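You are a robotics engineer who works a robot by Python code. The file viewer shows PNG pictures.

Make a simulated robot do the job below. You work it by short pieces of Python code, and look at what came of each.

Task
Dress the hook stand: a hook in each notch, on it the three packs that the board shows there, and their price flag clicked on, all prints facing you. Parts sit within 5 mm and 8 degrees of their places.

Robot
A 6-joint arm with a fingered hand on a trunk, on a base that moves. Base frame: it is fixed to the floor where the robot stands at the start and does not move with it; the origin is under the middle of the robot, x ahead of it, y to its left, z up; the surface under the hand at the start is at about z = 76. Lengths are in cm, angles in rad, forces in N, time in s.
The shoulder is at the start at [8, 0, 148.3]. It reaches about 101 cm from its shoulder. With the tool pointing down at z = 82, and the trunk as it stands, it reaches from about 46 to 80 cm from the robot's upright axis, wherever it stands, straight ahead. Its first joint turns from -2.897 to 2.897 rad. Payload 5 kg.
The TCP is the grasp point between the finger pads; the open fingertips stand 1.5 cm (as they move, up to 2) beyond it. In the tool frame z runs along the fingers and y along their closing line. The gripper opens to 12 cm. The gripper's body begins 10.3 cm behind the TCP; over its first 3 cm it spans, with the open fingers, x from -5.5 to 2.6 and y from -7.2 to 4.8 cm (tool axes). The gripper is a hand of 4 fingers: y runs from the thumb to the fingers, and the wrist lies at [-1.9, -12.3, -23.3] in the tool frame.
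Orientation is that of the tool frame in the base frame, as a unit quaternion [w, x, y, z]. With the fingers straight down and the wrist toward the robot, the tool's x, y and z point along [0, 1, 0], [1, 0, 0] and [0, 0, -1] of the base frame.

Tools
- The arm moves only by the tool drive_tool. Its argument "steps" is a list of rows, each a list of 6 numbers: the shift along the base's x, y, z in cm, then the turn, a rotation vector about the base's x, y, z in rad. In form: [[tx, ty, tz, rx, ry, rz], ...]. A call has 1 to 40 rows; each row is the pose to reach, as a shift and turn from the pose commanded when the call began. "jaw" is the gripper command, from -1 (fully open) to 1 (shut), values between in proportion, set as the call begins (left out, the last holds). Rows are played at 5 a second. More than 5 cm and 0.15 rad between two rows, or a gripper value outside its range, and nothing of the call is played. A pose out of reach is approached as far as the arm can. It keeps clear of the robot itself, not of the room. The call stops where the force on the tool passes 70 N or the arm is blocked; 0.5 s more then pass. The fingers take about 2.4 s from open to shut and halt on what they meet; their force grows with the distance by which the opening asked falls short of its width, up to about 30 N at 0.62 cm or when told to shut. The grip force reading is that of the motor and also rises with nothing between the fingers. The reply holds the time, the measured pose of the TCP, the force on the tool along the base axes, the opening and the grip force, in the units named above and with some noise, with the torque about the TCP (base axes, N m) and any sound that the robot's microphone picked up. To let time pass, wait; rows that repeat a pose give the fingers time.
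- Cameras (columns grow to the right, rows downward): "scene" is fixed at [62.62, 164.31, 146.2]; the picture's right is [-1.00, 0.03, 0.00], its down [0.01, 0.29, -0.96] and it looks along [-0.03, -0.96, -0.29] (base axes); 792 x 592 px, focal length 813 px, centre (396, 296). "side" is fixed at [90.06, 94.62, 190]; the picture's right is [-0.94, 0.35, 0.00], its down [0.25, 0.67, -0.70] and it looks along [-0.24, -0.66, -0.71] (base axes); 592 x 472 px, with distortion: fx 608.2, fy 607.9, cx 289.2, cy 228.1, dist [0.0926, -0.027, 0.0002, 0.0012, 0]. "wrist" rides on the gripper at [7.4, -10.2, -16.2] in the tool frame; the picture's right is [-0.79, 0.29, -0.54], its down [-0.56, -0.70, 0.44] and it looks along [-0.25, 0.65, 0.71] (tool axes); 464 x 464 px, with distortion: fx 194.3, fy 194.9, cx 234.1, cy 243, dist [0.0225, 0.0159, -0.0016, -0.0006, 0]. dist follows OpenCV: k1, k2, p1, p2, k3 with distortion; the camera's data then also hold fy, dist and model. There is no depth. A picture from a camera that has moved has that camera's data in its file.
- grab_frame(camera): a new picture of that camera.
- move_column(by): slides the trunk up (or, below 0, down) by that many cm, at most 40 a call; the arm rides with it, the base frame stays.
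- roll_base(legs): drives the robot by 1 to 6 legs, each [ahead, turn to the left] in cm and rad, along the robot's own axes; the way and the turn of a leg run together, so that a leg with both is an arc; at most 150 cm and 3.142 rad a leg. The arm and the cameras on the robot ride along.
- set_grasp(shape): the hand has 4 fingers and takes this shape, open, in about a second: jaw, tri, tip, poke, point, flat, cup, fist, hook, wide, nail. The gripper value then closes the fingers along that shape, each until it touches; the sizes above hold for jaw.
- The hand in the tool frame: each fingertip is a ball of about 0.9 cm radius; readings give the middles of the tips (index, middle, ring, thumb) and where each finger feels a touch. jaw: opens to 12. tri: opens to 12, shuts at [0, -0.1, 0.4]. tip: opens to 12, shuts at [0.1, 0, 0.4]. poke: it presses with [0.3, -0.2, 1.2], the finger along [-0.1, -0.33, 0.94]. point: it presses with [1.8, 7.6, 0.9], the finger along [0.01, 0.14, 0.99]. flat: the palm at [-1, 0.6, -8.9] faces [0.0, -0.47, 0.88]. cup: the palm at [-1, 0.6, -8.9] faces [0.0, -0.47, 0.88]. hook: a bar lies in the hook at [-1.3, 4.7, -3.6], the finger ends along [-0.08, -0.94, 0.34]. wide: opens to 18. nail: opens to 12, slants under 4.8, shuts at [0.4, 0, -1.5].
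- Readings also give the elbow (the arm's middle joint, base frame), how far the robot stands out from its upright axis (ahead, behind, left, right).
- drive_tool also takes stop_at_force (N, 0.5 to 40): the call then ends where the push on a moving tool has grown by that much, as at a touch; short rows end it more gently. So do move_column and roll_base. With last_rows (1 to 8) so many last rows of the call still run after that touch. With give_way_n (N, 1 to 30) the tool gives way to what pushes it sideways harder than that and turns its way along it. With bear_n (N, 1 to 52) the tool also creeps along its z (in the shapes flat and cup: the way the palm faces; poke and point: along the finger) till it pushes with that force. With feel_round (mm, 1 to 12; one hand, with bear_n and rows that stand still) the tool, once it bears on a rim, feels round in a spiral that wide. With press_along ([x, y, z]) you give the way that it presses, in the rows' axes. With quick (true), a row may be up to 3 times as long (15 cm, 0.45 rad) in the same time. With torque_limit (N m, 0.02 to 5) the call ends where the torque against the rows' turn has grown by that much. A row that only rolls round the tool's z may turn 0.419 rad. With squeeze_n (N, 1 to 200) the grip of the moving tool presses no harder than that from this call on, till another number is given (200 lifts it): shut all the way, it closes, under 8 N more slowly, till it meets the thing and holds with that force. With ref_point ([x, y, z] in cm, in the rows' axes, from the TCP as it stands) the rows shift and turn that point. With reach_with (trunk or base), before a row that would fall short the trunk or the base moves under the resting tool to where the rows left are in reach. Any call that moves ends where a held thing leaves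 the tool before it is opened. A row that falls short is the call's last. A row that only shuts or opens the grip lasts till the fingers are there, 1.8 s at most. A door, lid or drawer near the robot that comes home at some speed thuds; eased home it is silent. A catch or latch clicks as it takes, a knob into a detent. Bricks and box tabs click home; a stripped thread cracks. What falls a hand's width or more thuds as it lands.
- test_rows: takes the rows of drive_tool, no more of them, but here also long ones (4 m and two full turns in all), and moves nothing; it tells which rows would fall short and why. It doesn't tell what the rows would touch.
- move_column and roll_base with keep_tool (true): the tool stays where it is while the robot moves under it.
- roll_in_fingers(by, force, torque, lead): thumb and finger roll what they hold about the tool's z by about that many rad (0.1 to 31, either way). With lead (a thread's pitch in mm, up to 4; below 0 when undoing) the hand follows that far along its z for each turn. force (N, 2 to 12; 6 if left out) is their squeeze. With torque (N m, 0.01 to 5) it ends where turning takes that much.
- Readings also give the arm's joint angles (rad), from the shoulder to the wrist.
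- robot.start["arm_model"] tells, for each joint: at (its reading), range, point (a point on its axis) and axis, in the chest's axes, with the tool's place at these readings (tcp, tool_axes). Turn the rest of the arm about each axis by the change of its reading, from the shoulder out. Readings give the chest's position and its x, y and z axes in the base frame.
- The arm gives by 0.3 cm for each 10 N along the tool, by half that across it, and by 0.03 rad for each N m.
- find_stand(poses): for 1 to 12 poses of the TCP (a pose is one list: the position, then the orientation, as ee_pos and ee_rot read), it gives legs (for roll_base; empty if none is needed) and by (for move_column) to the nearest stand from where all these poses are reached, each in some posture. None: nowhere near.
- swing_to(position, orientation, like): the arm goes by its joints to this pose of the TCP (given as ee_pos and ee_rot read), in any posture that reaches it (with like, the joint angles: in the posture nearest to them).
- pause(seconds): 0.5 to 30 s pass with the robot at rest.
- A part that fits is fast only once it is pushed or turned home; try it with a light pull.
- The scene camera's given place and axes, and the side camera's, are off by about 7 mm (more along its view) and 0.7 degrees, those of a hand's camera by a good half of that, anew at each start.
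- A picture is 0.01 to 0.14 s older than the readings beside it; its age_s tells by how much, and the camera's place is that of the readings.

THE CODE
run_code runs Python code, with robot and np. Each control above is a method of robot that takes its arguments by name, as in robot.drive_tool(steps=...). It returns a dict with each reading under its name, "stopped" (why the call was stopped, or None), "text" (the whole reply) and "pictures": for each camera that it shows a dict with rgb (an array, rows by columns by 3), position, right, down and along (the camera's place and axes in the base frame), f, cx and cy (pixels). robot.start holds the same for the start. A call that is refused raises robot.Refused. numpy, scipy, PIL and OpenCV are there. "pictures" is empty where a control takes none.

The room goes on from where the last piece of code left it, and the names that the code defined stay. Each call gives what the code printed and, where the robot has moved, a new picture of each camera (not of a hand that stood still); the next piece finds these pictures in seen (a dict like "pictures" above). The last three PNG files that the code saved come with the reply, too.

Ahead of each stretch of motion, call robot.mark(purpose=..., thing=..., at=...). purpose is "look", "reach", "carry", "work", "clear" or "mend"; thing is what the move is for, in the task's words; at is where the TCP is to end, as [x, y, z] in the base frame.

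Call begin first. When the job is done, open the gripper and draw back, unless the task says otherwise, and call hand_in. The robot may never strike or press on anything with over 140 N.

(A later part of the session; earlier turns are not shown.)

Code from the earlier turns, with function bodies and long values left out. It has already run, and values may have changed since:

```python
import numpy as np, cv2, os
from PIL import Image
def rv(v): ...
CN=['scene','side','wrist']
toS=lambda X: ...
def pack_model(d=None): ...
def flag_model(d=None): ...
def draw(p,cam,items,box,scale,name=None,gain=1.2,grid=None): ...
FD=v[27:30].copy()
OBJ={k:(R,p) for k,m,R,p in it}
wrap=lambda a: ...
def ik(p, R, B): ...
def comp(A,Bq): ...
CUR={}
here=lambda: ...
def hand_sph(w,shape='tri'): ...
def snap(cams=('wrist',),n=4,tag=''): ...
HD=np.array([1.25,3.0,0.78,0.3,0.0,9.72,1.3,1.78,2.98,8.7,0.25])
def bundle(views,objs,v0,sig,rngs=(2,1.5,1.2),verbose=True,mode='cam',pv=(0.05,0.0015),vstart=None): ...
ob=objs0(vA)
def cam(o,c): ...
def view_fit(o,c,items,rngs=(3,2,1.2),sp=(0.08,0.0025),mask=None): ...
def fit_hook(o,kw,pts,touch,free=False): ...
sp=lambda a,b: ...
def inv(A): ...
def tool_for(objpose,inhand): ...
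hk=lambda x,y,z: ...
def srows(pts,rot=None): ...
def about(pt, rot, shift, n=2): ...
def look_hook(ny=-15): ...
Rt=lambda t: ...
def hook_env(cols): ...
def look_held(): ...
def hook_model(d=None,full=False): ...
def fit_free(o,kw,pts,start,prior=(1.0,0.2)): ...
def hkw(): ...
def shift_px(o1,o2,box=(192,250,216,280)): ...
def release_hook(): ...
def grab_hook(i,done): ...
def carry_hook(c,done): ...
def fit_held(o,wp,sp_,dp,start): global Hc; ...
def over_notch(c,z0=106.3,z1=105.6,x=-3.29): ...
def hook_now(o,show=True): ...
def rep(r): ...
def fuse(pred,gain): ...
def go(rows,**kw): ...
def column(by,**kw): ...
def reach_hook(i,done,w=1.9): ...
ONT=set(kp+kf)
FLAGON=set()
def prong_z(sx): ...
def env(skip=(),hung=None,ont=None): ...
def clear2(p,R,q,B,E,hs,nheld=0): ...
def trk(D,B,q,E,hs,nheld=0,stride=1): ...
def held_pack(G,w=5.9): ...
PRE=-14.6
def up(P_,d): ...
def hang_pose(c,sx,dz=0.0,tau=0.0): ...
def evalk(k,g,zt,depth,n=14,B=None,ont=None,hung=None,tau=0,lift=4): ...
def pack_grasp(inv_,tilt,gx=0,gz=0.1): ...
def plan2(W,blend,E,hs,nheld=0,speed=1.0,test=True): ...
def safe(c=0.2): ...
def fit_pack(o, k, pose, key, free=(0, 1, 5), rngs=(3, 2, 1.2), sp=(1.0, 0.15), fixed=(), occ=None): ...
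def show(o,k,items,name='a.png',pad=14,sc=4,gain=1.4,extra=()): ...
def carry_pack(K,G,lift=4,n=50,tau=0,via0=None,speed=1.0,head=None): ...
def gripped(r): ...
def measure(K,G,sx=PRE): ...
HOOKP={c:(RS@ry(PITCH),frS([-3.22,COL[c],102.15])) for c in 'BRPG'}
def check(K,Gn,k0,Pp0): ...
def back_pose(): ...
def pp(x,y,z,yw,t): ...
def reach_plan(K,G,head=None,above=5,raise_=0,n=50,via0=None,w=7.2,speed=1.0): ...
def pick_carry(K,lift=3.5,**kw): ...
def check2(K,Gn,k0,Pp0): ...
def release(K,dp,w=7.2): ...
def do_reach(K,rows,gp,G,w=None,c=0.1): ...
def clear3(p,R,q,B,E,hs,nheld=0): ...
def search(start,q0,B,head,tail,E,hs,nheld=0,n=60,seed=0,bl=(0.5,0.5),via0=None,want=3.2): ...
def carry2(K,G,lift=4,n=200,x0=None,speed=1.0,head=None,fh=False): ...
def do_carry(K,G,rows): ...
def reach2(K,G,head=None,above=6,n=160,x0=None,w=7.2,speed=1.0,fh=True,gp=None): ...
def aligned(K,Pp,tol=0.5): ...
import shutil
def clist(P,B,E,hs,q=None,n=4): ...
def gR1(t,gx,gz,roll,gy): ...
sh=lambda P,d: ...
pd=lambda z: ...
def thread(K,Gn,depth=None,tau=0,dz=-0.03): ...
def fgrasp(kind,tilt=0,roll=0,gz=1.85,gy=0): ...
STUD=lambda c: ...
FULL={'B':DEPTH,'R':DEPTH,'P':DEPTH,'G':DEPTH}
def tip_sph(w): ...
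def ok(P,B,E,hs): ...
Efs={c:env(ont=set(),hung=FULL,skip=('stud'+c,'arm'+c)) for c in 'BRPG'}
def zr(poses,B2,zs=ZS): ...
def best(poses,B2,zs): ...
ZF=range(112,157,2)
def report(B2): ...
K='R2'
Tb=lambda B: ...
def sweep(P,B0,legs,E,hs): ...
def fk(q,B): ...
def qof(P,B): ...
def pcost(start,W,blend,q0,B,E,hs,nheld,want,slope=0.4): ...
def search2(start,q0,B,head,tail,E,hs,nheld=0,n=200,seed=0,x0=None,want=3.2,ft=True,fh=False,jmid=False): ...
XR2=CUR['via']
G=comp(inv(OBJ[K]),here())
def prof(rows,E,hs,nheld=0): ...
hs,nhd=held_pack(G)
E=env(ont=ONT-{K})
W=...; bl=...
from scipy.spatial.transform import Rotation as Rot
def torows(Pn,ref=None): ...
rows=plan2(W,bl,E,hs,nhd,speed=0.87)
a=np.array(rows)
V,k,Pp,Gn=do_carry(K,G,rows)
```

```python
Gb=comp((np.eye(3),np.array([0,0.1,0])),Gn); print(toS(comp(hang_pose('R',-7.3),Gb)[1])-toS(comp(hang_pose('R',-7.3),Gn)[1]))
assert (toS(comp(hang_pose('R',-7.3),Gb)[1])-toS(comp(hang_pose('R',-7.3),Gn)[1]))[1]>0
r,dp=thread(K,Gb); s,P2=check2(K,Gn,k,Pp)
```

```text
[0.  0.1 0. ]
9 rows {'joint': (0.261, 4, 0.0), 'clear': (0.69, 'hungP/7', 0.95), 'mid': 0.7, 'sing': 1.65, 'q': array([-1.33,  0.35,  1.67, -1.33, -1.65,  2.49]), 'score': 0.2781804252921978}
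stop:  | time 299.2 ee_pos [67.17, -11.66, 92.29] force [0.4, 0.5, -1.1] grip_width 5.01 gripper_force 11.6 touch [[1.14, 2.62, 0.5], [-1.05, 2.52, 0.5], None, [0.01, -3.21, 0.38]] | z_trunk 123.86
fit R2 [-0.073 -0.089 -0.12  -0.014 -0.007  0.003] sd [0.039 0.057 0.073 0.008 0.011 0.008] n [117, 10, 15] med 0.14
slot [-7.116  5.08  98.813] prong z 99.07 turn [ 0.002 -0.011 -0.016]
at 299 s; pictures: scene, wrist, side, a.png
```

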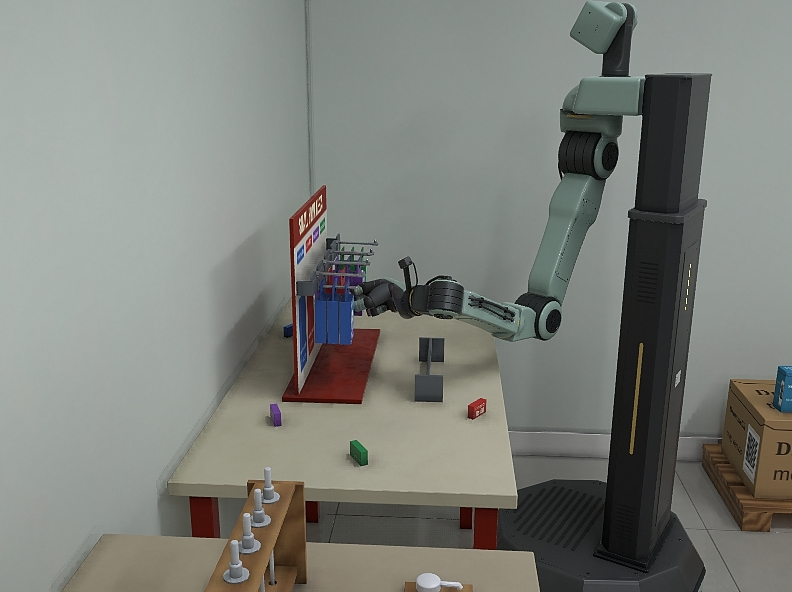

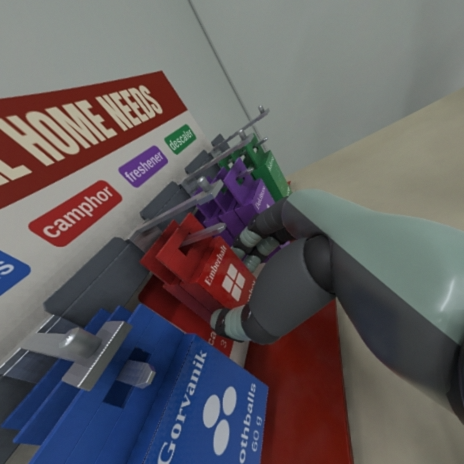

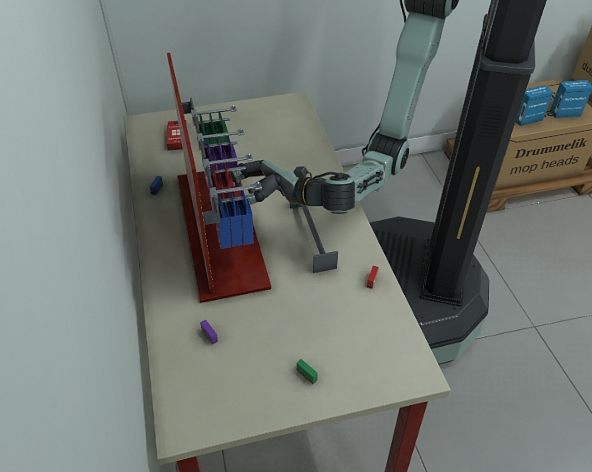

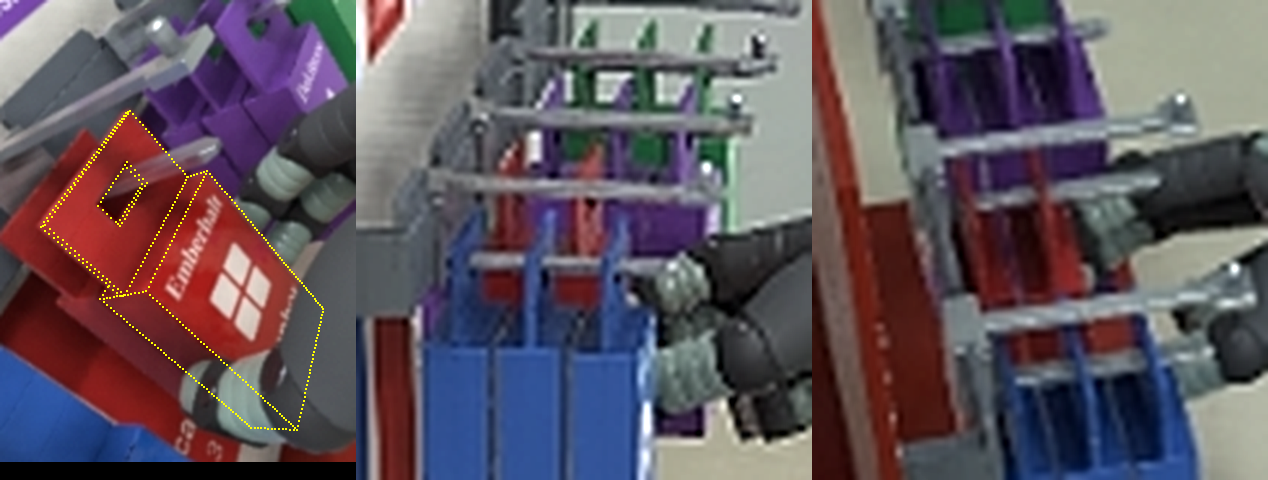

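```python
r=release(K,dp,6.8)
K='R3'; G=pack_grasp(1,0.1,0,0.35); gp=comp(OBJ[K],G); E=env(); hs=hand_sph(7.1)
print(clist(gp,CUR['B'],env(ont=ONT-{K}),hs)); print(clist(comp(hang_pose('R',-9.85),G),CUR['B'],E,hs),clist(comp(hang_pose('R',-17.5),G),CUR['B'],E,hs))
W,bl=search2(here(),CUR['q'],CUR['B'],[back_pose()],[up(gp,6),gp],E,hs,n=260,ft=False,fh=True,x0=[-10,-4,0,0,0,0],jmid=True); rows=plan2(W,bl,E,hs); prof(rows,E,hs)
```

```text
stop:  | time 300.7 ee_pos [67.16, -11.66, 92.29] force [0.6, -0.4, -0.2] mean force [-0.34, 0.01, -0.14] grip_width 6.85 gripper_force 0.1 | z_trunk 123.86
table/5 0.48 wall/7 9.02 bar/30 12.27 board/30 12.69 q [-0.06  0.56  1.4   0.28 -1.37 -0.27]
hungB/6 0.86 hungR/5 1.41 hungP/15 1.90 rack/30 2.84 q [-0.88 -0.07  2.16  0.44 -0.65 -1.89] rackR/30 5.27 hungB/5 6.29 hungP/15 6.56 rack/30 7.48 q [-0.99 -0.24  2.32  0.26 -0.61 -1.74]
cost 0.03 rows 15 [-11.19  -3.3   -4.47  -0.01  -0.22   0.01   0.     0.     0.     0.     0.     0.     0.52   0.41   1.05  -0.06   0.24   0.11]
19 rows {'joint': (0.171, 2, 0.45), 'clear': (0.2, 'hungP/6', 0.0), 'mid': 3.3, 'sing': 1.37, 'q': array([-0.06,  0.56,  1.4 ,  0.28, -1.37, -0.27]), 'score': 0.33333333333333337}
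[-9  5 92] hungP/6 0.23 s7.2 | [-11   5  93] hungR/0 1.53 s7.2 | [-15   5  93] hungP/0 2.56 s7.2 | [-17   2  92] hungP/0 3.34 s7.3 | [-18  -2  91] hungP/0 4.12 s7.4 | [-19  -6  89] hungP/0 4.57 s7.5 | [-19 -10  88] hungG/0 4.29 s7.2 | [-19 -14  87] hungG/0 3.68 s6.6 | [-18 -18  85] hungG/0 3.69 s6.6 | [-16 -22  85] hungG/0 6.09 s7.3 | [-14 -26  84] plate/15 6.23 s6.9 | [-11 -29  84] studG/30 5.00 s6.4 | [ -8 -32  84] table/33 5.27 s6.0 | [ -5 -35  84] R3/5 4.19 s5.6 | [ -2 -38  83] R3/5 3.68 s5.3 | [  1 -40  82] R3/5 2.71 s5.0 | [  1 -41  80] R3/15 1.27 s5.1 | [  1 -41  79] R3/15 0.58 s5.2 | [  1 -41  78] table/5 0.48 s5.2
at 301 s; pictures: scene, wrist, side
```

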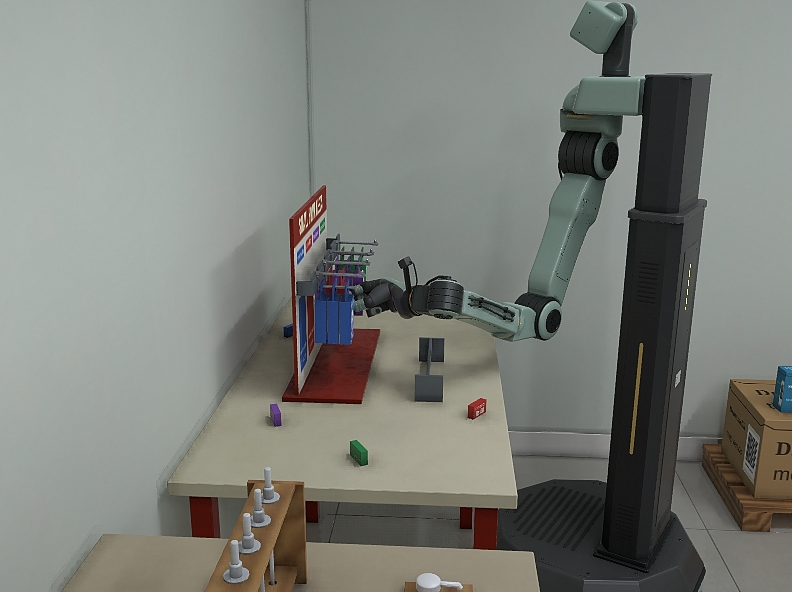

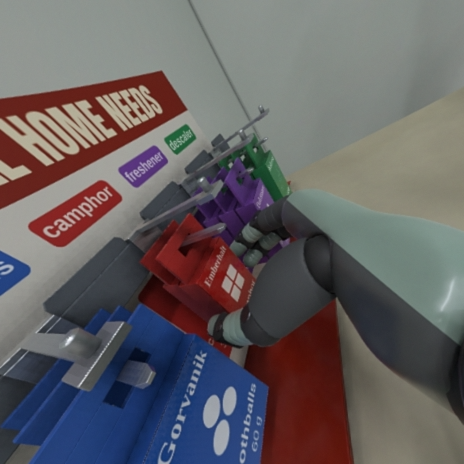

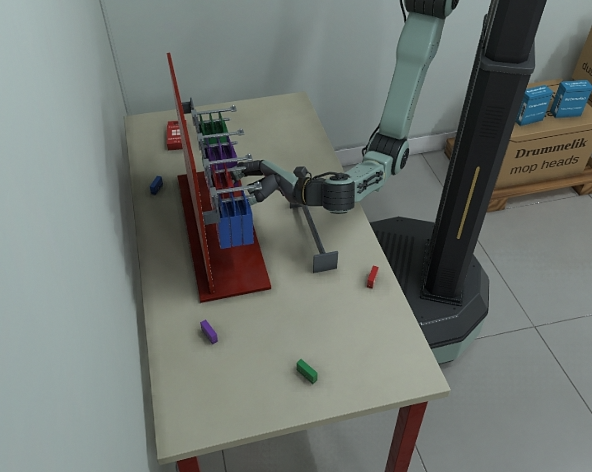

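```python
VS=snap(CN,8,'stud close')
do_reach(K,rows,gp,G,c=0.1)
G=comp(inv(OBJ[K]),here()); rows=carry2(K,G,lift=5,n=260,x0=[-12,-8,0,0,0,0],fh=True)
```

```text
stop:  | time 305.1 ee_pos [71.88, -57.87, 77.83] force [0.6, 0.7, 0.8] grip_width 6.85 gripper_force 0.0 | z_trunk 123.86
grasp error [-0.105  0.007 -0.008]
cost 0.09 rows 21 [-16.09  -9.16  -4.98  -0.08   0.46  -0.63   2.48  -2.14  -1.86  -0.08   0.05  -0.4   -0.03   2.34   3.47  -0.37  -0.23  -0.09]
25 rows {'joint': (0.167, 2, 0.54), 'clear': (1.3, 'studR/42', 0.99), 'mid': 3.2, 'sing': 0.61, 'q': array([-0.94, -0.17,  2.26,  0.34, -0.62, -1.81]), 'score': 1.1133333333333335}
[  1 -41  78] table/44 0.30 s5.3 | [  1 -40  80] table/44 1.21 s5.3 | [  1 -40  82] table/44 2.68 s5.5 | [  1 -39  84] table/44 4.38 s5.6 | [ -3 -37  85] table/49 4.75 s5.4 | [ -7 -35  85] table/44 4.88 s5.1 | [-10 -33  85] table/44 4.41 s4.8 | [-14 -31  84] table/44 3.85 s4.5 | [-17 -29  84] table/44 3.48 s4.3 | [-20 -26  84] table/44 3.40 s4.3 | [-21 -23  84] hungG/7 3.47 s4.4 | [-21 -19  85] table/44 3.96 s4.5 | [-21 -17  85] table/44 4.47 s4.6 | [-21 -14  86] hungP/7 4.98 s4.5 | [-20 -11  87] hungG/43 4.50 s4.6 | [-19  -8  87] hungP/5 4.00 s4.7 | [-18  -5  88] hungP/43 3.50 s4.8 | [-18  -3  89] hungP/43 3.18 s4.9 | [-17   0  90] hungP/37 3.84 s4.9 | [-16   2  90] prongR/43 2.08 s4.8 | [-16   4  91] prongR/43 2.22 s4.7 | [-16   4  92] studR/42 1.93 s4.3 | [-15   5  92] studR/42 1.59 s4.1 | [-15   5  92] studR/42 1.39 s4.1 | [-15   5  92] studR/42 1.30 s4.1
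at 305 s; pictures: scene, wrist, side
```

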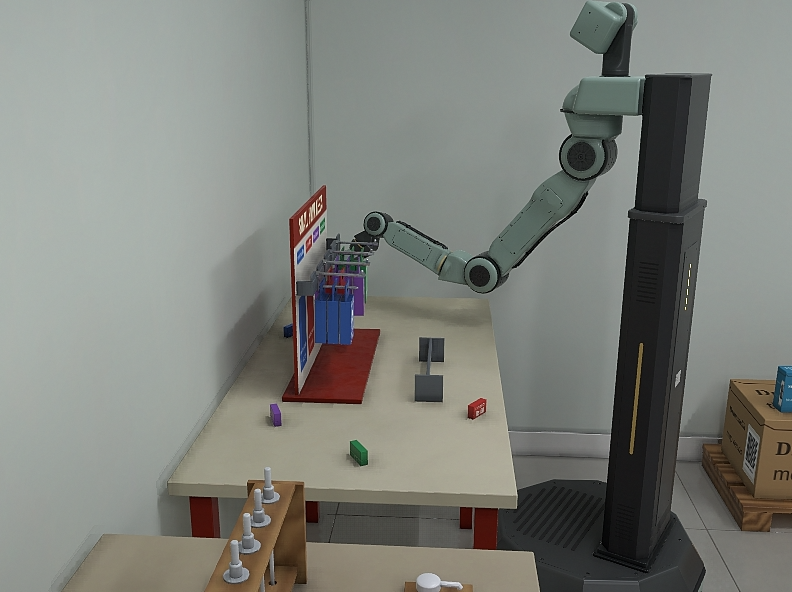

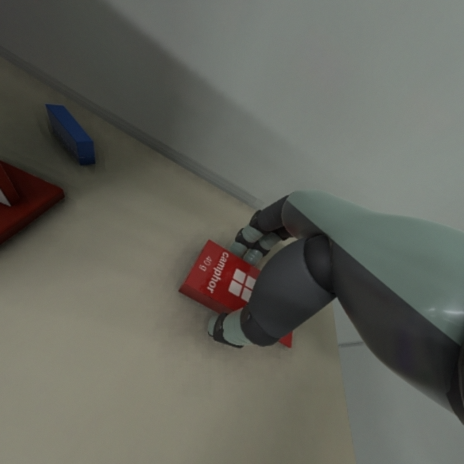

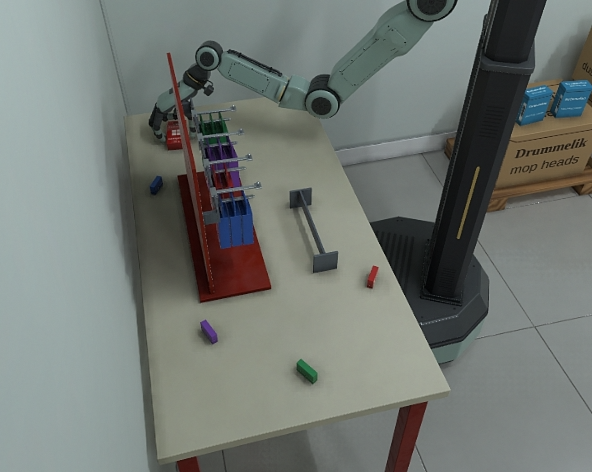

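```python
V=snap(CN,5,'at R3'); k=view_fit(V,'wrist',[ob['S'],(pack_model(),*OBJ['R3'],'R')]); Pb=fit_pack(V,k,OBJ['B'],'B',fixed=('side',)); show(V,k,[(flag_model(),*Pb)],'a.png',sc=6)
rows0,c0=rows,CUR['plan']
rows=carry2(K,G,lift=5,n=260,x0=[-14,-10,1,0,0,0])
```

```text
view [-0.084  0.019  0.09   0.001  0.    -0.001] med 0.08 75
fit B [ 0.057 -0.018  0.     0.     0.    -0.031] sd [0.013 0.021 0.008] n [93, 32] med 0.11
cost 0.06 rows 18 [-12.12 -11.81  -2.98   0.11   0.06  -0.72   0.38  -0.8    0.77   0.12   0.04  -0.35   0.     0.     0.     0.     0.     0.  ]
22 rows {'joint': (0.157, 2, 0.49), 'clear': (1.24, 'column', 0.52), 'mid': 1.2, 'sing': 0.59, 'q': array([-0.94, -0.17,  2.26,  0.34, -0.62, -1.81]), 'score': 0.4976184444005199}
[  1 -41  79] table/44 0.85 s5.2 | [  1 -41  81] table/44 3.01 s5.0 | [ -2 -39  82] table/44 4.08 s4.9 | [ -5 -37  83] table/44 4.23 s4.9 | [ -9 -35  84] table/44 4.08 s5.0 | [-13 -33  84] table/44 3.95 s5.2 | [-16 -30  85] table/44 4.06 s5.5 | [-17 -27  85] table/44 4.39 s4.1 | [-19 -24  86] hungG/7 3.69 s2.0 | [-19 -20  87] hungG/6 3.49 s1.3 | [-20 -17  88] hungG/6 4.06 s1.4 | [-19 -14  89] hungG/5 4.25 s1.9 | [-19 -10  89] hungP/5 4.24 s2.6 | [-19  -7  90] hungP/5 4.15 s3.1 | [-19  -4  91] studP/43 3.36 s3.6 | [-18  -1  92] studP/42 4.09 s4.0 | [-18   2  92] studR/43 2.58 s4.2 | [-17   4  93] studR/43 1.88 s4.3 | [-17   5  93] studR/43 1.73 s4.1 | [-16   5  92] studR/42 1.54 s4.0 | [-16   5  92] studR/42 1.36 s4.0 | [-15   5  92] studR/42 1.30 s4.1
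at 305 s; pictures: scene, wrist, side, a.png
```

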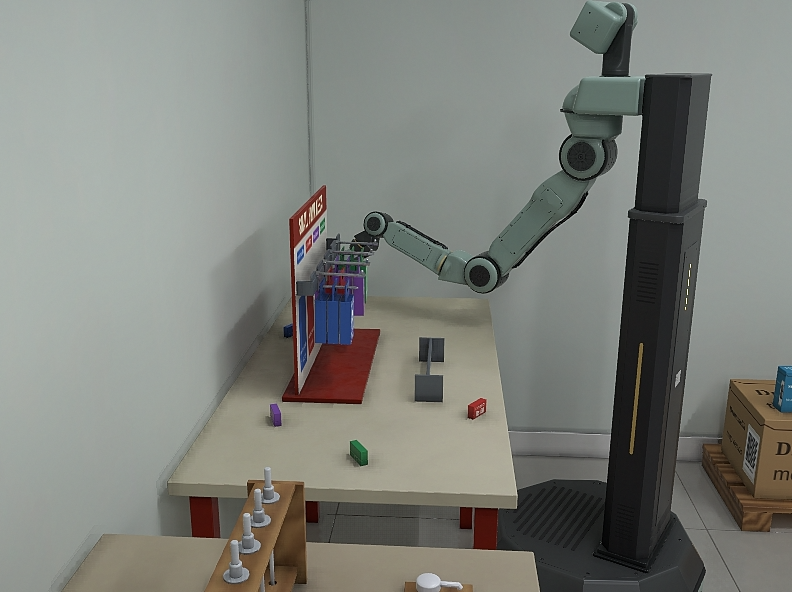

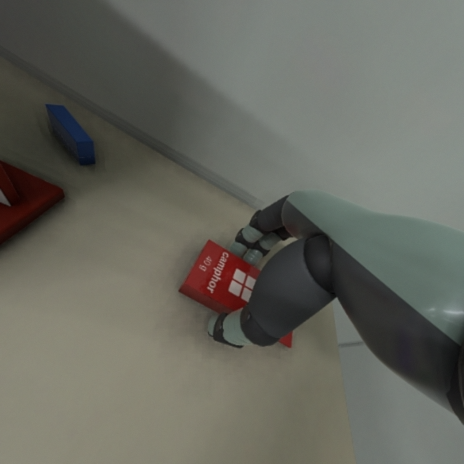

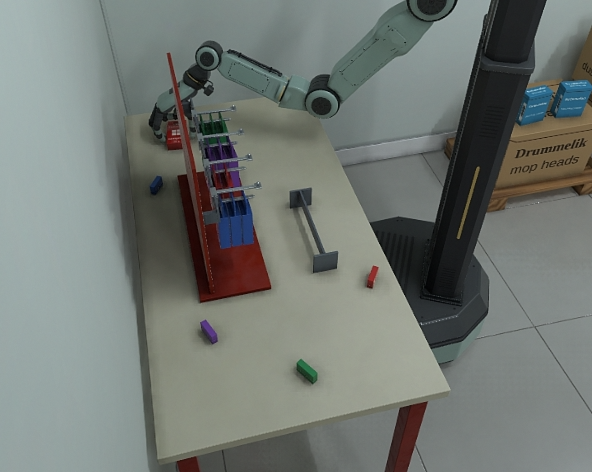

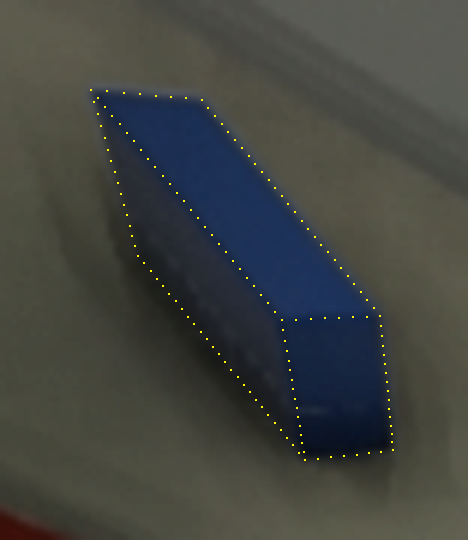

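```python
OBJ['B']=Pb
V,k,Pp,Gn=do_carry(K,G,rows); assert aligned(K,Pp)
shutil.copy('a.png','b.png')
r,dp=thread(K,Gn); s,P2=check2(K,Gn,k,Pp)
```

```text
stop:  | time 306.6 ee_pos [71.9, -57.86, 77.8] force [-0.1, 0.4, -0.3] mean force [-0.05, -0.02, 0.25] grip_width 5.17 gripper_force 12.3 touch [[1.05, 2.75, 0.52], [-1.22, 2.69, 0.45], None, [0.08, -3.0, 0.33]] | z_trunk 123.86
stop:  | time 311.4 ee_pos [59.95, -10.63, 92.38] force [-0.5, 0.1, 0.3] grip_width 5.13 gripper_force 12.3 touch [[1.16, 2.78, 0.48], [-1.17, 2.61, 0.35], None, [0.04, -2.99, 0.3]] | z_trunk 123.86
view [-0.143  0.012 -0.058 -0.003  0.001  0.002] med 0.24 128
fit R3 [-0.045  0.01   0.236  0.001  0.001 -0.011] sd [0.052 0.04  0.036 0.01  0.009 0.013] n [39, 41, 21] med 0.14
slot [-14.814   4.915  99.005] vs prong 5.02 98.95 turn [0.011 0.001 0.003]
7 rows {'joint': (0.304, 2, 0.0), 'clear': (0.83, 'hungR/5', 0.95), 'mid': 1.0, 'sing': 0.63, 'q': array([-0.88, -0.06,  2.15,  0.44, -0.65, -1.9 ]), 'score': 0.3877522233266181}
stop:  | time 313.8 ee_pos [64.83, -10.97, 92.06] force [-1.2, 0.6, 0.5] grip_width 5.06 gripper_force 11.5 touch [[1.05, 2.71, 0.55], [-1.07, 2.7, 0.47], None, [-0.02, -3.09, 0.34]] | z_trunk 123.86
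fit R3 [-0.168 -0.206  0.173 -0.047  0.021  0.02 ] sd [0.021 0.055 0.045 0.01  0.007 0.01 ] n [52, 33, 7] med 0.16
slot [-9.677  4.84  98.649] prong z 99.01 turn [-0.014  0.021 -0.054]
at 314 s; pictures: scene, wrist, side, b.png, a.png
```

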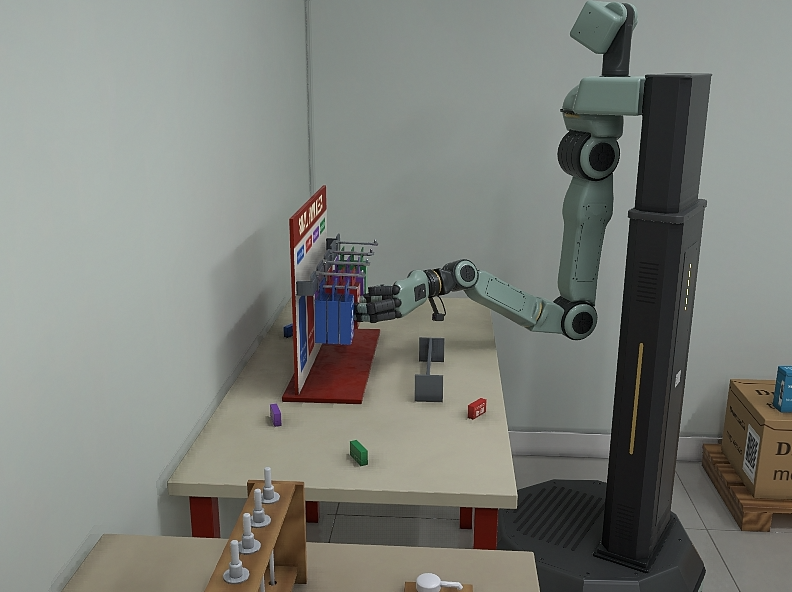

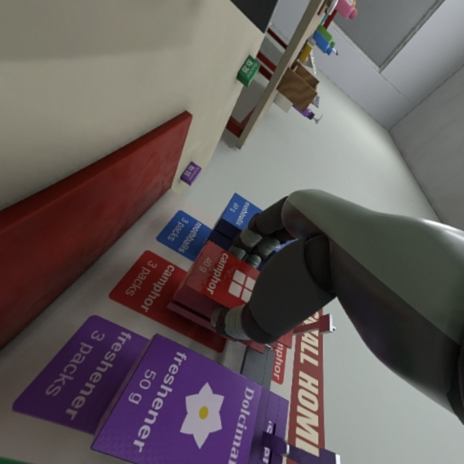

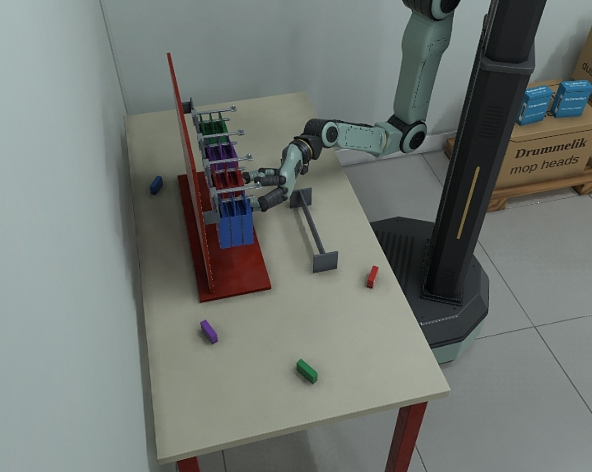

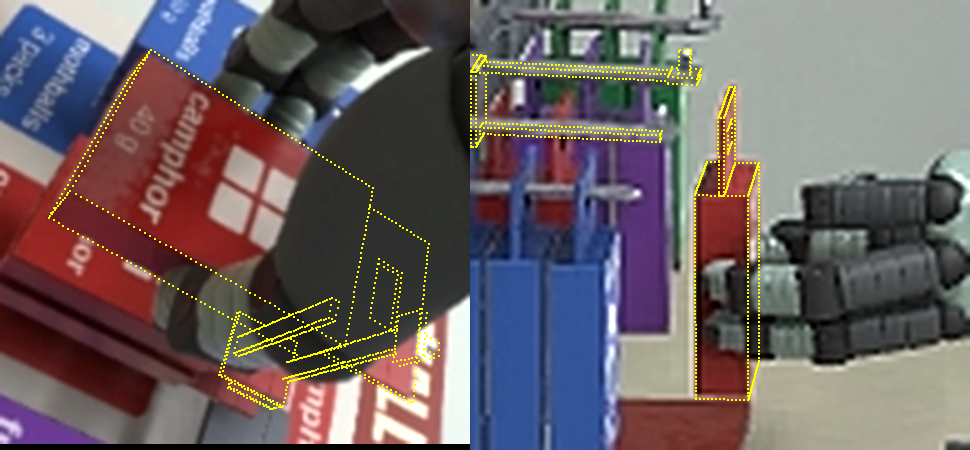

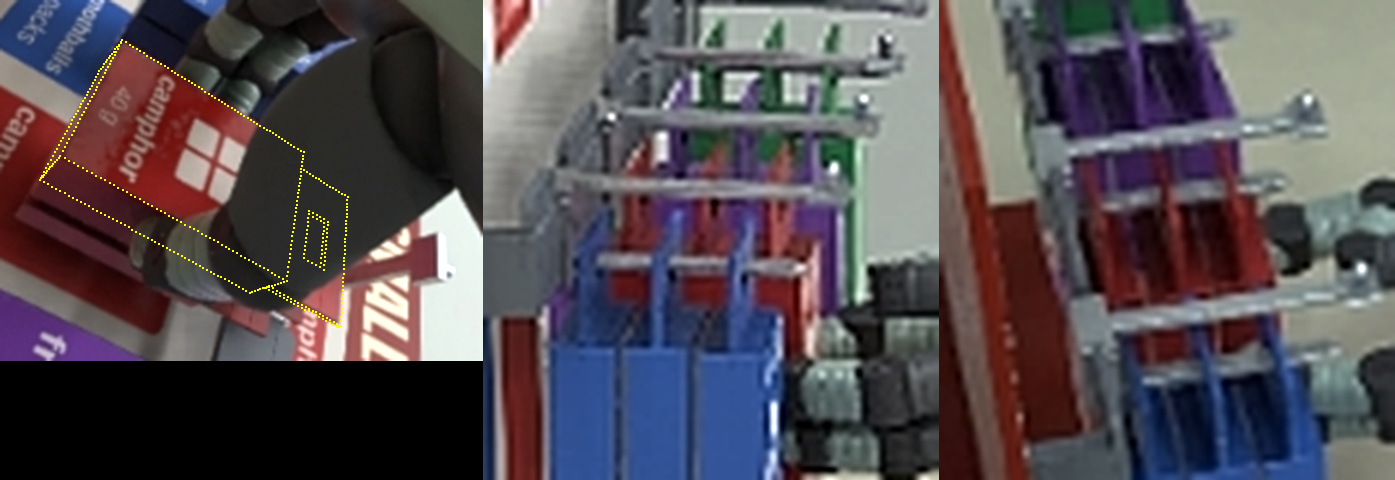

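```python
r=release(K,dp)
print(HOOKP['B'][1],toS(HOOKP['B'][1]))
k=view_fit(VS,'wrist',[ob['S']])
a=draw(VS['wrist'],k,[],(0,290,170,420),6,None,1.3); b=draw(VS['wrist'],k,[(hook_model(None,True),*HOOKP['B'])],(0,290,170,420),6,None,1.3)
Image.fromarray(np.vstack([a,b])).save('a.png')
```

```text
stop:  | time 315.3 ee_pos [64.8, -10.95, 92.01] force [0.6, 0.4, 0.2] mean force [-0.04, -0.01, 0.42] grip_width 7.17 gripper_force 0.1 | z_trunk 123.86
[ 73.051  -1.937 102.15 ] [ -3.22  15.05 102.15]
view [-0.029 -0.034  0.027  0.003 -0.002 -0.003] med 0.14 95
at 315 s; pictures: scene, wrist, side, a.png
```

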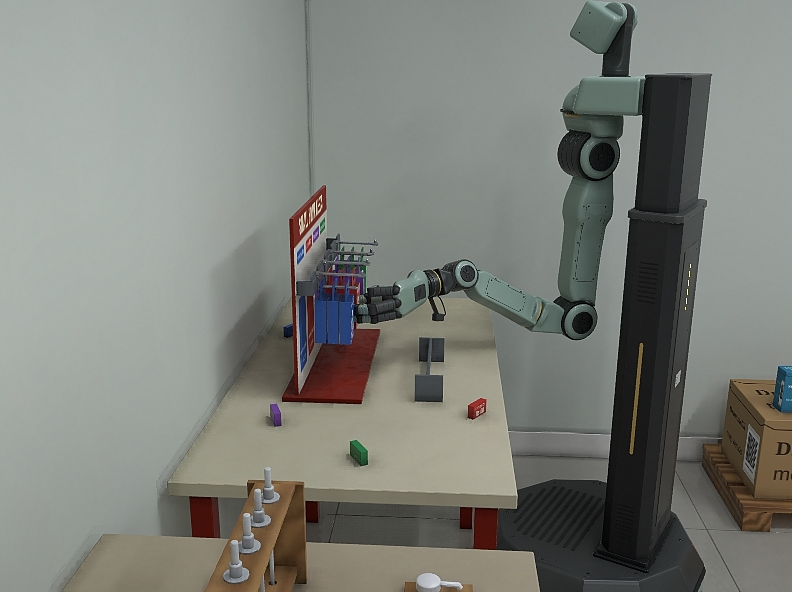

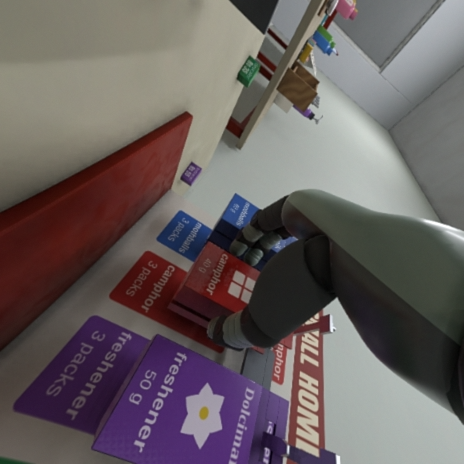

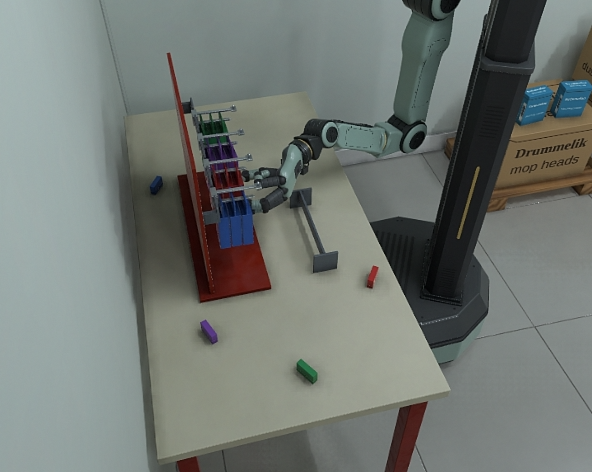

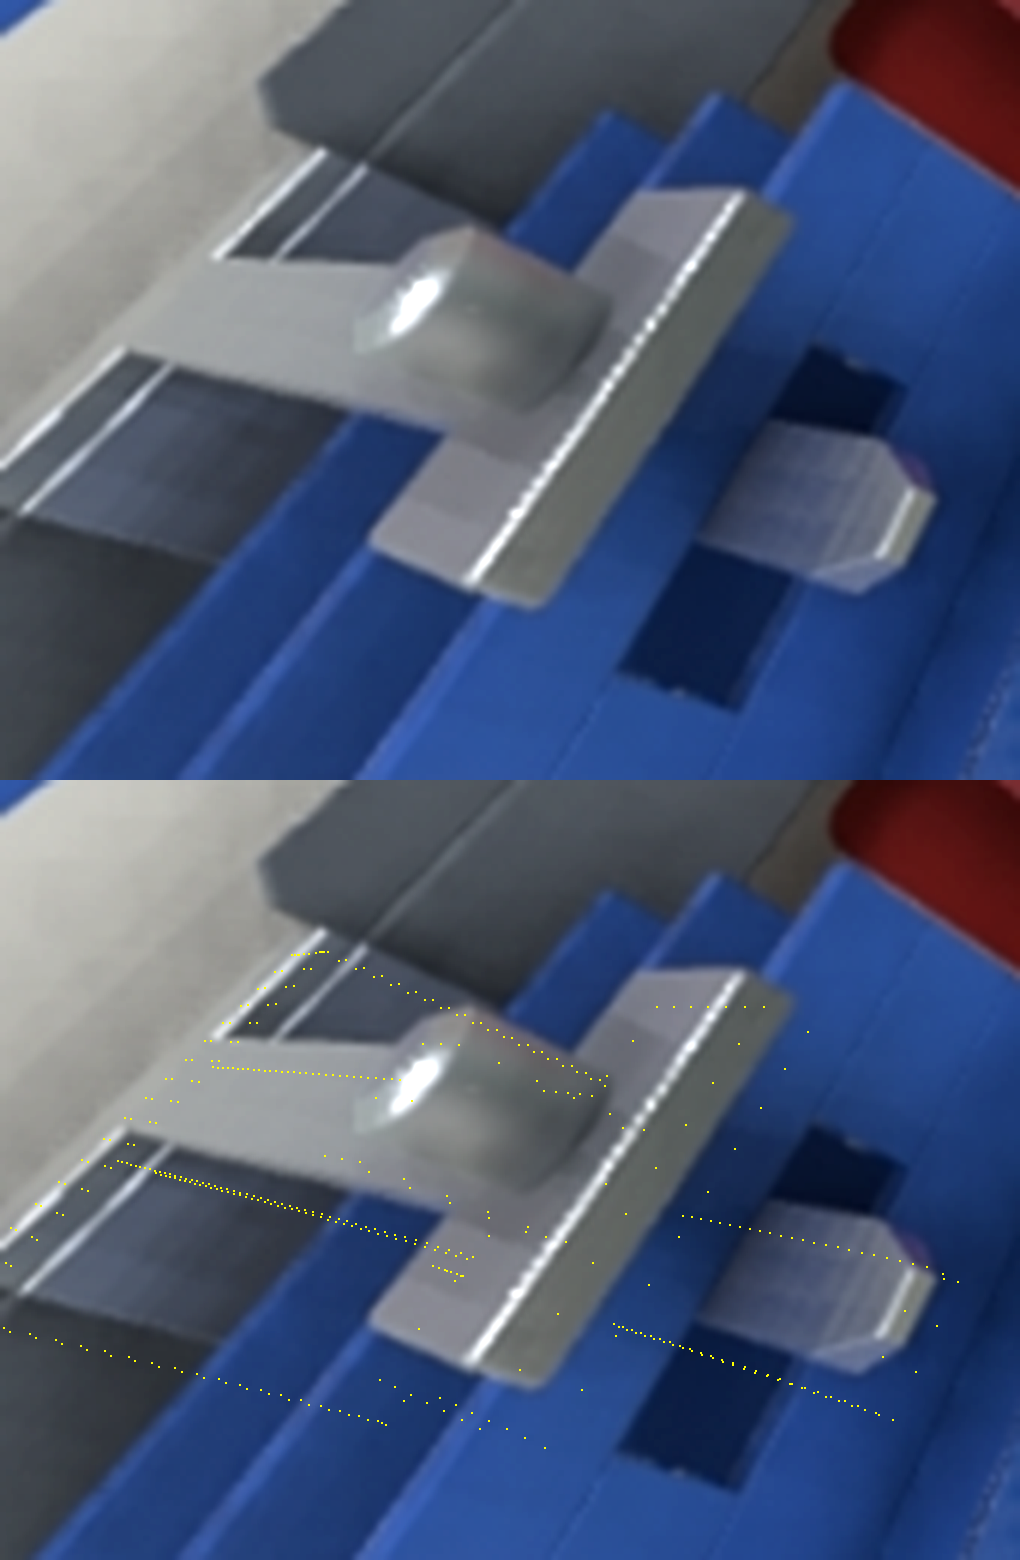

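```python
Bn=CUR['B'][:3]; print(Bn, FD, HD)
Efl=env(ont=set(),hung=FULL)
for c in 'PGR':
    for tl,ro in ((0,0),(0,-0.08),(-0.15,0),(-0.15,-0.08),(0.15,0),(0.15,-0.08),(-0.25,-0.08)):
        g=fgrasp('t',tl,ro,1.9)
        print(c,tl,ro,'pick',best([(comp(OBJ[c],g),Efl,hand_sph(3.2))],Bn,ZF),'set',best([(up(comp(STUD(c),g),d),Efs[c],hand_sph(3.2)) for d in (0,3)],Bn,ZF), clist(comp(OBJ[c],g),(*Bn,124),env(ont=set(),hung=FULL,skip=('table',)),hand_sph(3.2),n=2) if c!='R' else '')
for tl in (0,-0.1,-0.15,-0.2):
    g=fgrasp('wr',tl,0,1.85); print('B',tl,best([(comp(OBJ['B'],g),Efl,tip_sph(6.0))],Bn,ZF),best([(up(comp(STUD('B'),g),d),Efs['B'],tip_sph(6.0)) for d in (0,3)],Bn,ZF))
```

```text
(2.58, -25.42, -0.5956021687877602) [1.368 4.782 2.765] [1.25 3.   0.78 0.3  0.   9.72 1.3  1.78 2.98 8.7  0.25]
P 0 0 pick X(0.3 studB/37 @112) set (144, 156) no reach
P 0 -0.08 pick X(0.8 tabsB/38 @112) set (140, 156) studB/37 -0.15 tabsB/38 0.60 q [-1.18  1.01  0.53 -0.27 -0.85  0.42]
P -0.15 0 pick (112, 114) set (144, 156) no reach
P -0.15 -0.08 pick (112, 120) set (140, 156) no reach
P 0.15 0 pick X(-3.4 tabsB/38 @112) set (142, 156) studB/37 -3.48 tabsB/38 -2.50 q [-1.13  1.08  0.4  -0.05 -0.82  0.33]
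P 0.15 -0.08 pick X(-2.9 tabsB/38 @124) set (140, 156) tabsB/38 -2.35 studB/37 -2.09 q [-1.14  0.95  0.63 -0.09 -0.85  0.35]
P -0.25 -0.08 pick (112, 118) set (140, 156) no reach
G 0 0 pick (112, 126) set (144, 156) rackL/35 15.43 rack/35 16.13 q [-1.48  1.    0.58 -0.31 -1.    0.54]
G 0 -0.08 pick (112, 128) set (140, 156) rackL/35 13.58 rack/35 14.58 q [-1.49  0.91  0.73 -0.36 -1.    0.55]
G -0.15 0 pick (112, 120) set (144, 156) no reach
G -0.15 -0.08 pick (112, 124) set (140, 156) rackL/35 16.03 rack/35 17.05 q [-1.53  1.    0.55 -0.52 -0.99  0.61]
G 0.15 0 pick (112, 128) set (142, 156) rackL/35 13.19 rack/35 13.81 q [-1.43  0.92  0.73 -0.15 -1.    0.49]
G 0.15 -0.08 pick (112, 130) set (140, 156) rackL/35 11.77 rack/36 12.57 q [-1.45  0.85  0.84 -0.2  -0.97  0.52]
G -0.25 -0.08 pick (112, 120) set (140, 156) no reach
R 0 0 pick (136, 152) set (142, 156) 
R 0 -0.08 pick (138, 152) set (140, 156) 
R -0.15 0 pick (140, 150) set (144, 156) 
R -0.15 -0.08 pick (140, 148) set (140, 156) 
R 0.15 0 pick (134, 156) set (140, 156) 
R 0.15 -0.08 pick (134, 154) set (138, 156) 
R -0.25 -0.08 pick (140, 144) set (140, 156) 
B 0 (116, 126) X(0.9 self @156)
B -0.1 (116, 132) (156, 156)
B -0.15 (114, 134) (154, 156)
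B -0.2 (114, 136) (152, 156)
at 315 s; pictures: none, as the robot has not moved
```

```python
FLAGON_=FLAGON; print(FLAGON)
FLAGON={'B'}; Efb=env(ont=set(),hung=FULL); Efs2={c:env(ont=set(),hung=FULL,skip=('stud'+c,'arm'+c)) for c in 'RPG'}; FLAGON=FLAGON_
for Bx_ in ((2.58,-25.42,0.4),(2.58,-25.42,0.8),(2.58,-25.42,1.2),(3,-10,0.3),(3,-5,-0.3),(3,0,-0.3),(3,0,-0.7)):
    print(Bx_)
    for c in 'PGR':
        print('  ',c,[(tl,ro,best([(comp(OBJ[c],fgrasp('t',tl,ro,1.9)),Efb,hand_sph(3.2))],Bx_,ZF),best([(up(comp(STUD(c),fgrasp('t',tl,ro,1.9)),d),Efs2[c],hand_sph(3.2)) for d in (0,3)],Bx_,ZF)) for tl,ro in ((0,0),(-0.12,-0.05),(0.12,-0.05))])
```

```text
set()
(2.58, -25.42, 0.4)
   P [(0, 0, 'X(0.5 flagB/37 @116)', '(144, 156)'), (-0.12, -0.05, '(112, 132)', '(142, 156)'), (0.12, -0.05, 'X(-2.0 tabsB/38 @112)', '(140, 156)')]
   G [(0, 0, '(112, 138)', '(144, 156)'), (-0.12, -0.05, '(112, 138)', '(142, 156)'), (0.12, -0.05, '(112, 140)', '(142, 156)')]
   R [(0, 0, '(138, 156)', '(144, 156)'), (-0.12, -0.05, '(142, 156)', '(142, 156)'), (0.12, -0.05, '(136, 156)', '(140, 156)')]
(2.58, -25.42, 0.8)
   P [(0, 0, 'X(1.0 hungB/37 @114)', '(142, 156)'), (-0.12, -0.05, '(112, 132)', '(140, 156)'), (0.12, -0.05, 'X(-1.8 tabsB/38 @124)', '(140, 156)')]
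   G [(0, 0, '(112, 140)', '(142, 156)'), (-0.12, -0.05, '(112, 140)', '(140, 156)'), (0.12, -0.05, '(112, 142)', '(140, 156)')]
   R [(0, 0, '(138, 156)', '(142, 156)'), (-0.12, -0.05, '(140, 156)', '(140, 156)'), (0.12, -0.05, '(134, 156)', '(140, 156)')]
(2.58, -25.42, 1.2)
   P [(0, 0, '(112, 112)', '(140, 156)'), (-0.12, -0.05, '(112, 128)', '(140, 156)'), (0.12, -0.05, 'X(-1.6 tabsB/38 @122)', '(138, 156)')]
   G [(0, 0, '(112, 138)', '(140, 156)'), (-0.12, -0.05, '(112, 138)', '(138, 156)'), (0.12, -0.05, '(112, 140)', '(138, 156)')]
   R [(0, 0, '(136, 156)', '(140, 156)'), (-0.12, -0.05, '(138, 156)', '(138, 156)'), (0.12, -0.05, '(132, 156)', '(138, 156)')]
(3, -10, 0.3)
   P [(0, 0, '(112, 142)', '(142, 156)'), (-0.12, -0.05, '(114, 144)', '(140, 156)'), (0.12, -0.05, 'X(-0.8 tabsB/38 @134)', '(140, 156)')]
   G [(0, 0, '(116, 152)', '(142, 156)'), (-0.12, -0.05, '(116, 152)', '(140, 156)'), (0.12, -0.05, '(118, 152)', '(140, 156)')]
   R [(0, 0, '(136, 156)', '(144, 156)'), (-0.12, -0.05, '(140, 156)', '(142, 156)'), (0.12, -0.05, '(132, 156)', '(140, 156)')]
(3, -5, -0.3)
   P [(0, 0, '(112, 142)', '(142, 156)'), (-0.12, -0.05, '(114, 144)', '(140, 156)'), (0.12, -0.05, 'X(-0.8 tabsB/38 @134)', '(140, 156)')]
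   G [(0, 0, '(116, 152)', '(142, 156)'), (-0.12, -0.05, '(116, 152)', '(140, 156)'), (0.12, -0.05, '(118, 152)', '(140, 156)')]
   R [(0, 0, '(136, 156)', '(144, 156)'), (-0.12, -0.05, '(140, 156)', '(142, 156)'), (0.12, -0.05, '(132, 156)', '(140, 156)')]
(3, 0, -0.3)
   P [(0, 0, '(114, 144)', '(142, 156)'), (-0.12, -0.05, '(114, 146)', '(140, 156)'), (0.12, -0.05, 'X(-0.7 bar/32 @112)', '(140, 156)')]
   G [(0, 0, '(118, 154)', '(140, 156)'), (-0.12, -0.05, '(116, 156)', '(138, 156)'), (0.12, -0.05, '(118, 154)', '(140, 156)')]
   R [(0, 0, '(134, 156)', '(142, 156)'), (-0.12, -0.05, '(138, 156)', '(140, 156)'), (0.12, -0.05, '(128, 156)', '(140, 156)')]
(3, 0, -0.7)
   P [(0, 0, '(112, 142)', '(142, 156)'), (-0.12, -0.05, '(112, 142)', '(140, 156)'), (0.12, -0.05, 'X(-0.7 bar/32 @120)', '(140, 156)')]
   G [(0, 0, '(116, 152)', '(140, 156)'), (-0.12, -0.05, '(116, 152)', '(138, 156)'), (0.12, -0.05, '(116, 152)', '(138, 156)')]
   R [(0, 0, '(134, 156)', '(142, 156)'), (-0.12, -0.05, '(138, 156)', '(140, 156)'), (0.12, -0.05, '(130, 156)', '(140, 156)')]
at 315 s; pictures: none, as the robot has not moved
```

```python
c='G'; Gf=fgrasp('t',0.1,0,1.85); gp=comp(OBJ[c],Gf); E=env(); hs=hand_sph(7.2)
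print(clist(gp,CUR['B'],env(ont=ONT-{c}),hs))
W,bl=search2(here(),CUR['q'],CUR['B'],[back_pose()],[up(gp,6),gp],E,hs,n=260,ft=False,fh=True,x0=[-3,0,0,0,0,0],jmid=True); rows=plan2(W,bl,E,hs); prof(rows,E,hs)
```

```text
table/5 0.80 rackL/35 13.75 rack/35 14.41 fP/12 15.63 q [-1.45  0.94  0.69 -0.2  -1.01  0.5 ]
cost 0.02 rows 15 [ 0.18 -0.29 -3.26 -0.17  0.05 -0.09  0.    0.    0.    0.    0.    0.    0.61 -0.57  0.24  0.1   0.17 -0.07]
19 rows {'joint': (0.251, 2, 0.15), 'clear': (0.57, 'hungR/15', 0.0), 'mid': 3.6, 'sing': 0.65, 'q': array([-1.45,  0.94,  0.69, -0.2 , -1.01,  0.5 ]), 'score': 0.95}
[-11   5  92] hungR/15 0.64 s6.5 | [-13   5  92] hungR/5 1.25 s5.6 | [-16   5  92] hungR/5 3.40 s5.2 | [-17   8  91] hungB/5 3.76 s5.4 | [-17  11  90] hungB/5 3.84 s5.0 | [-17  15  89] hungB/5 3.58 s4.7 | [-17  18  88] hungB/5 4.79 s4.6 | [-17  22  87] rackL/16 6.50 s4.7 | [-17  25  86] rackL/16 5.86 s5.0 | [-17  29  85] rackL/15 6.64 s5.2 | [-16  32  85] table/15 7.15 s5.4 | [-16  35  85] table/15 6.93 s5.7 | [-16  38  84] fG/0 5.48 s6.1 | [-16  41  84] fG/0 4.49 s6.5 | [-16  44  84] fG/0 4.24 s6.9 | [-16  47  82] fG/5 3.96 s7.3 | [-16  47  80] table/5 2.94 s7.5 | [-16  47  79] table/5 1.43 s7.6 | [-16  47  78] table/5 0.80 s7.7
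at 315 s; pictures: scene, wrist, side
```

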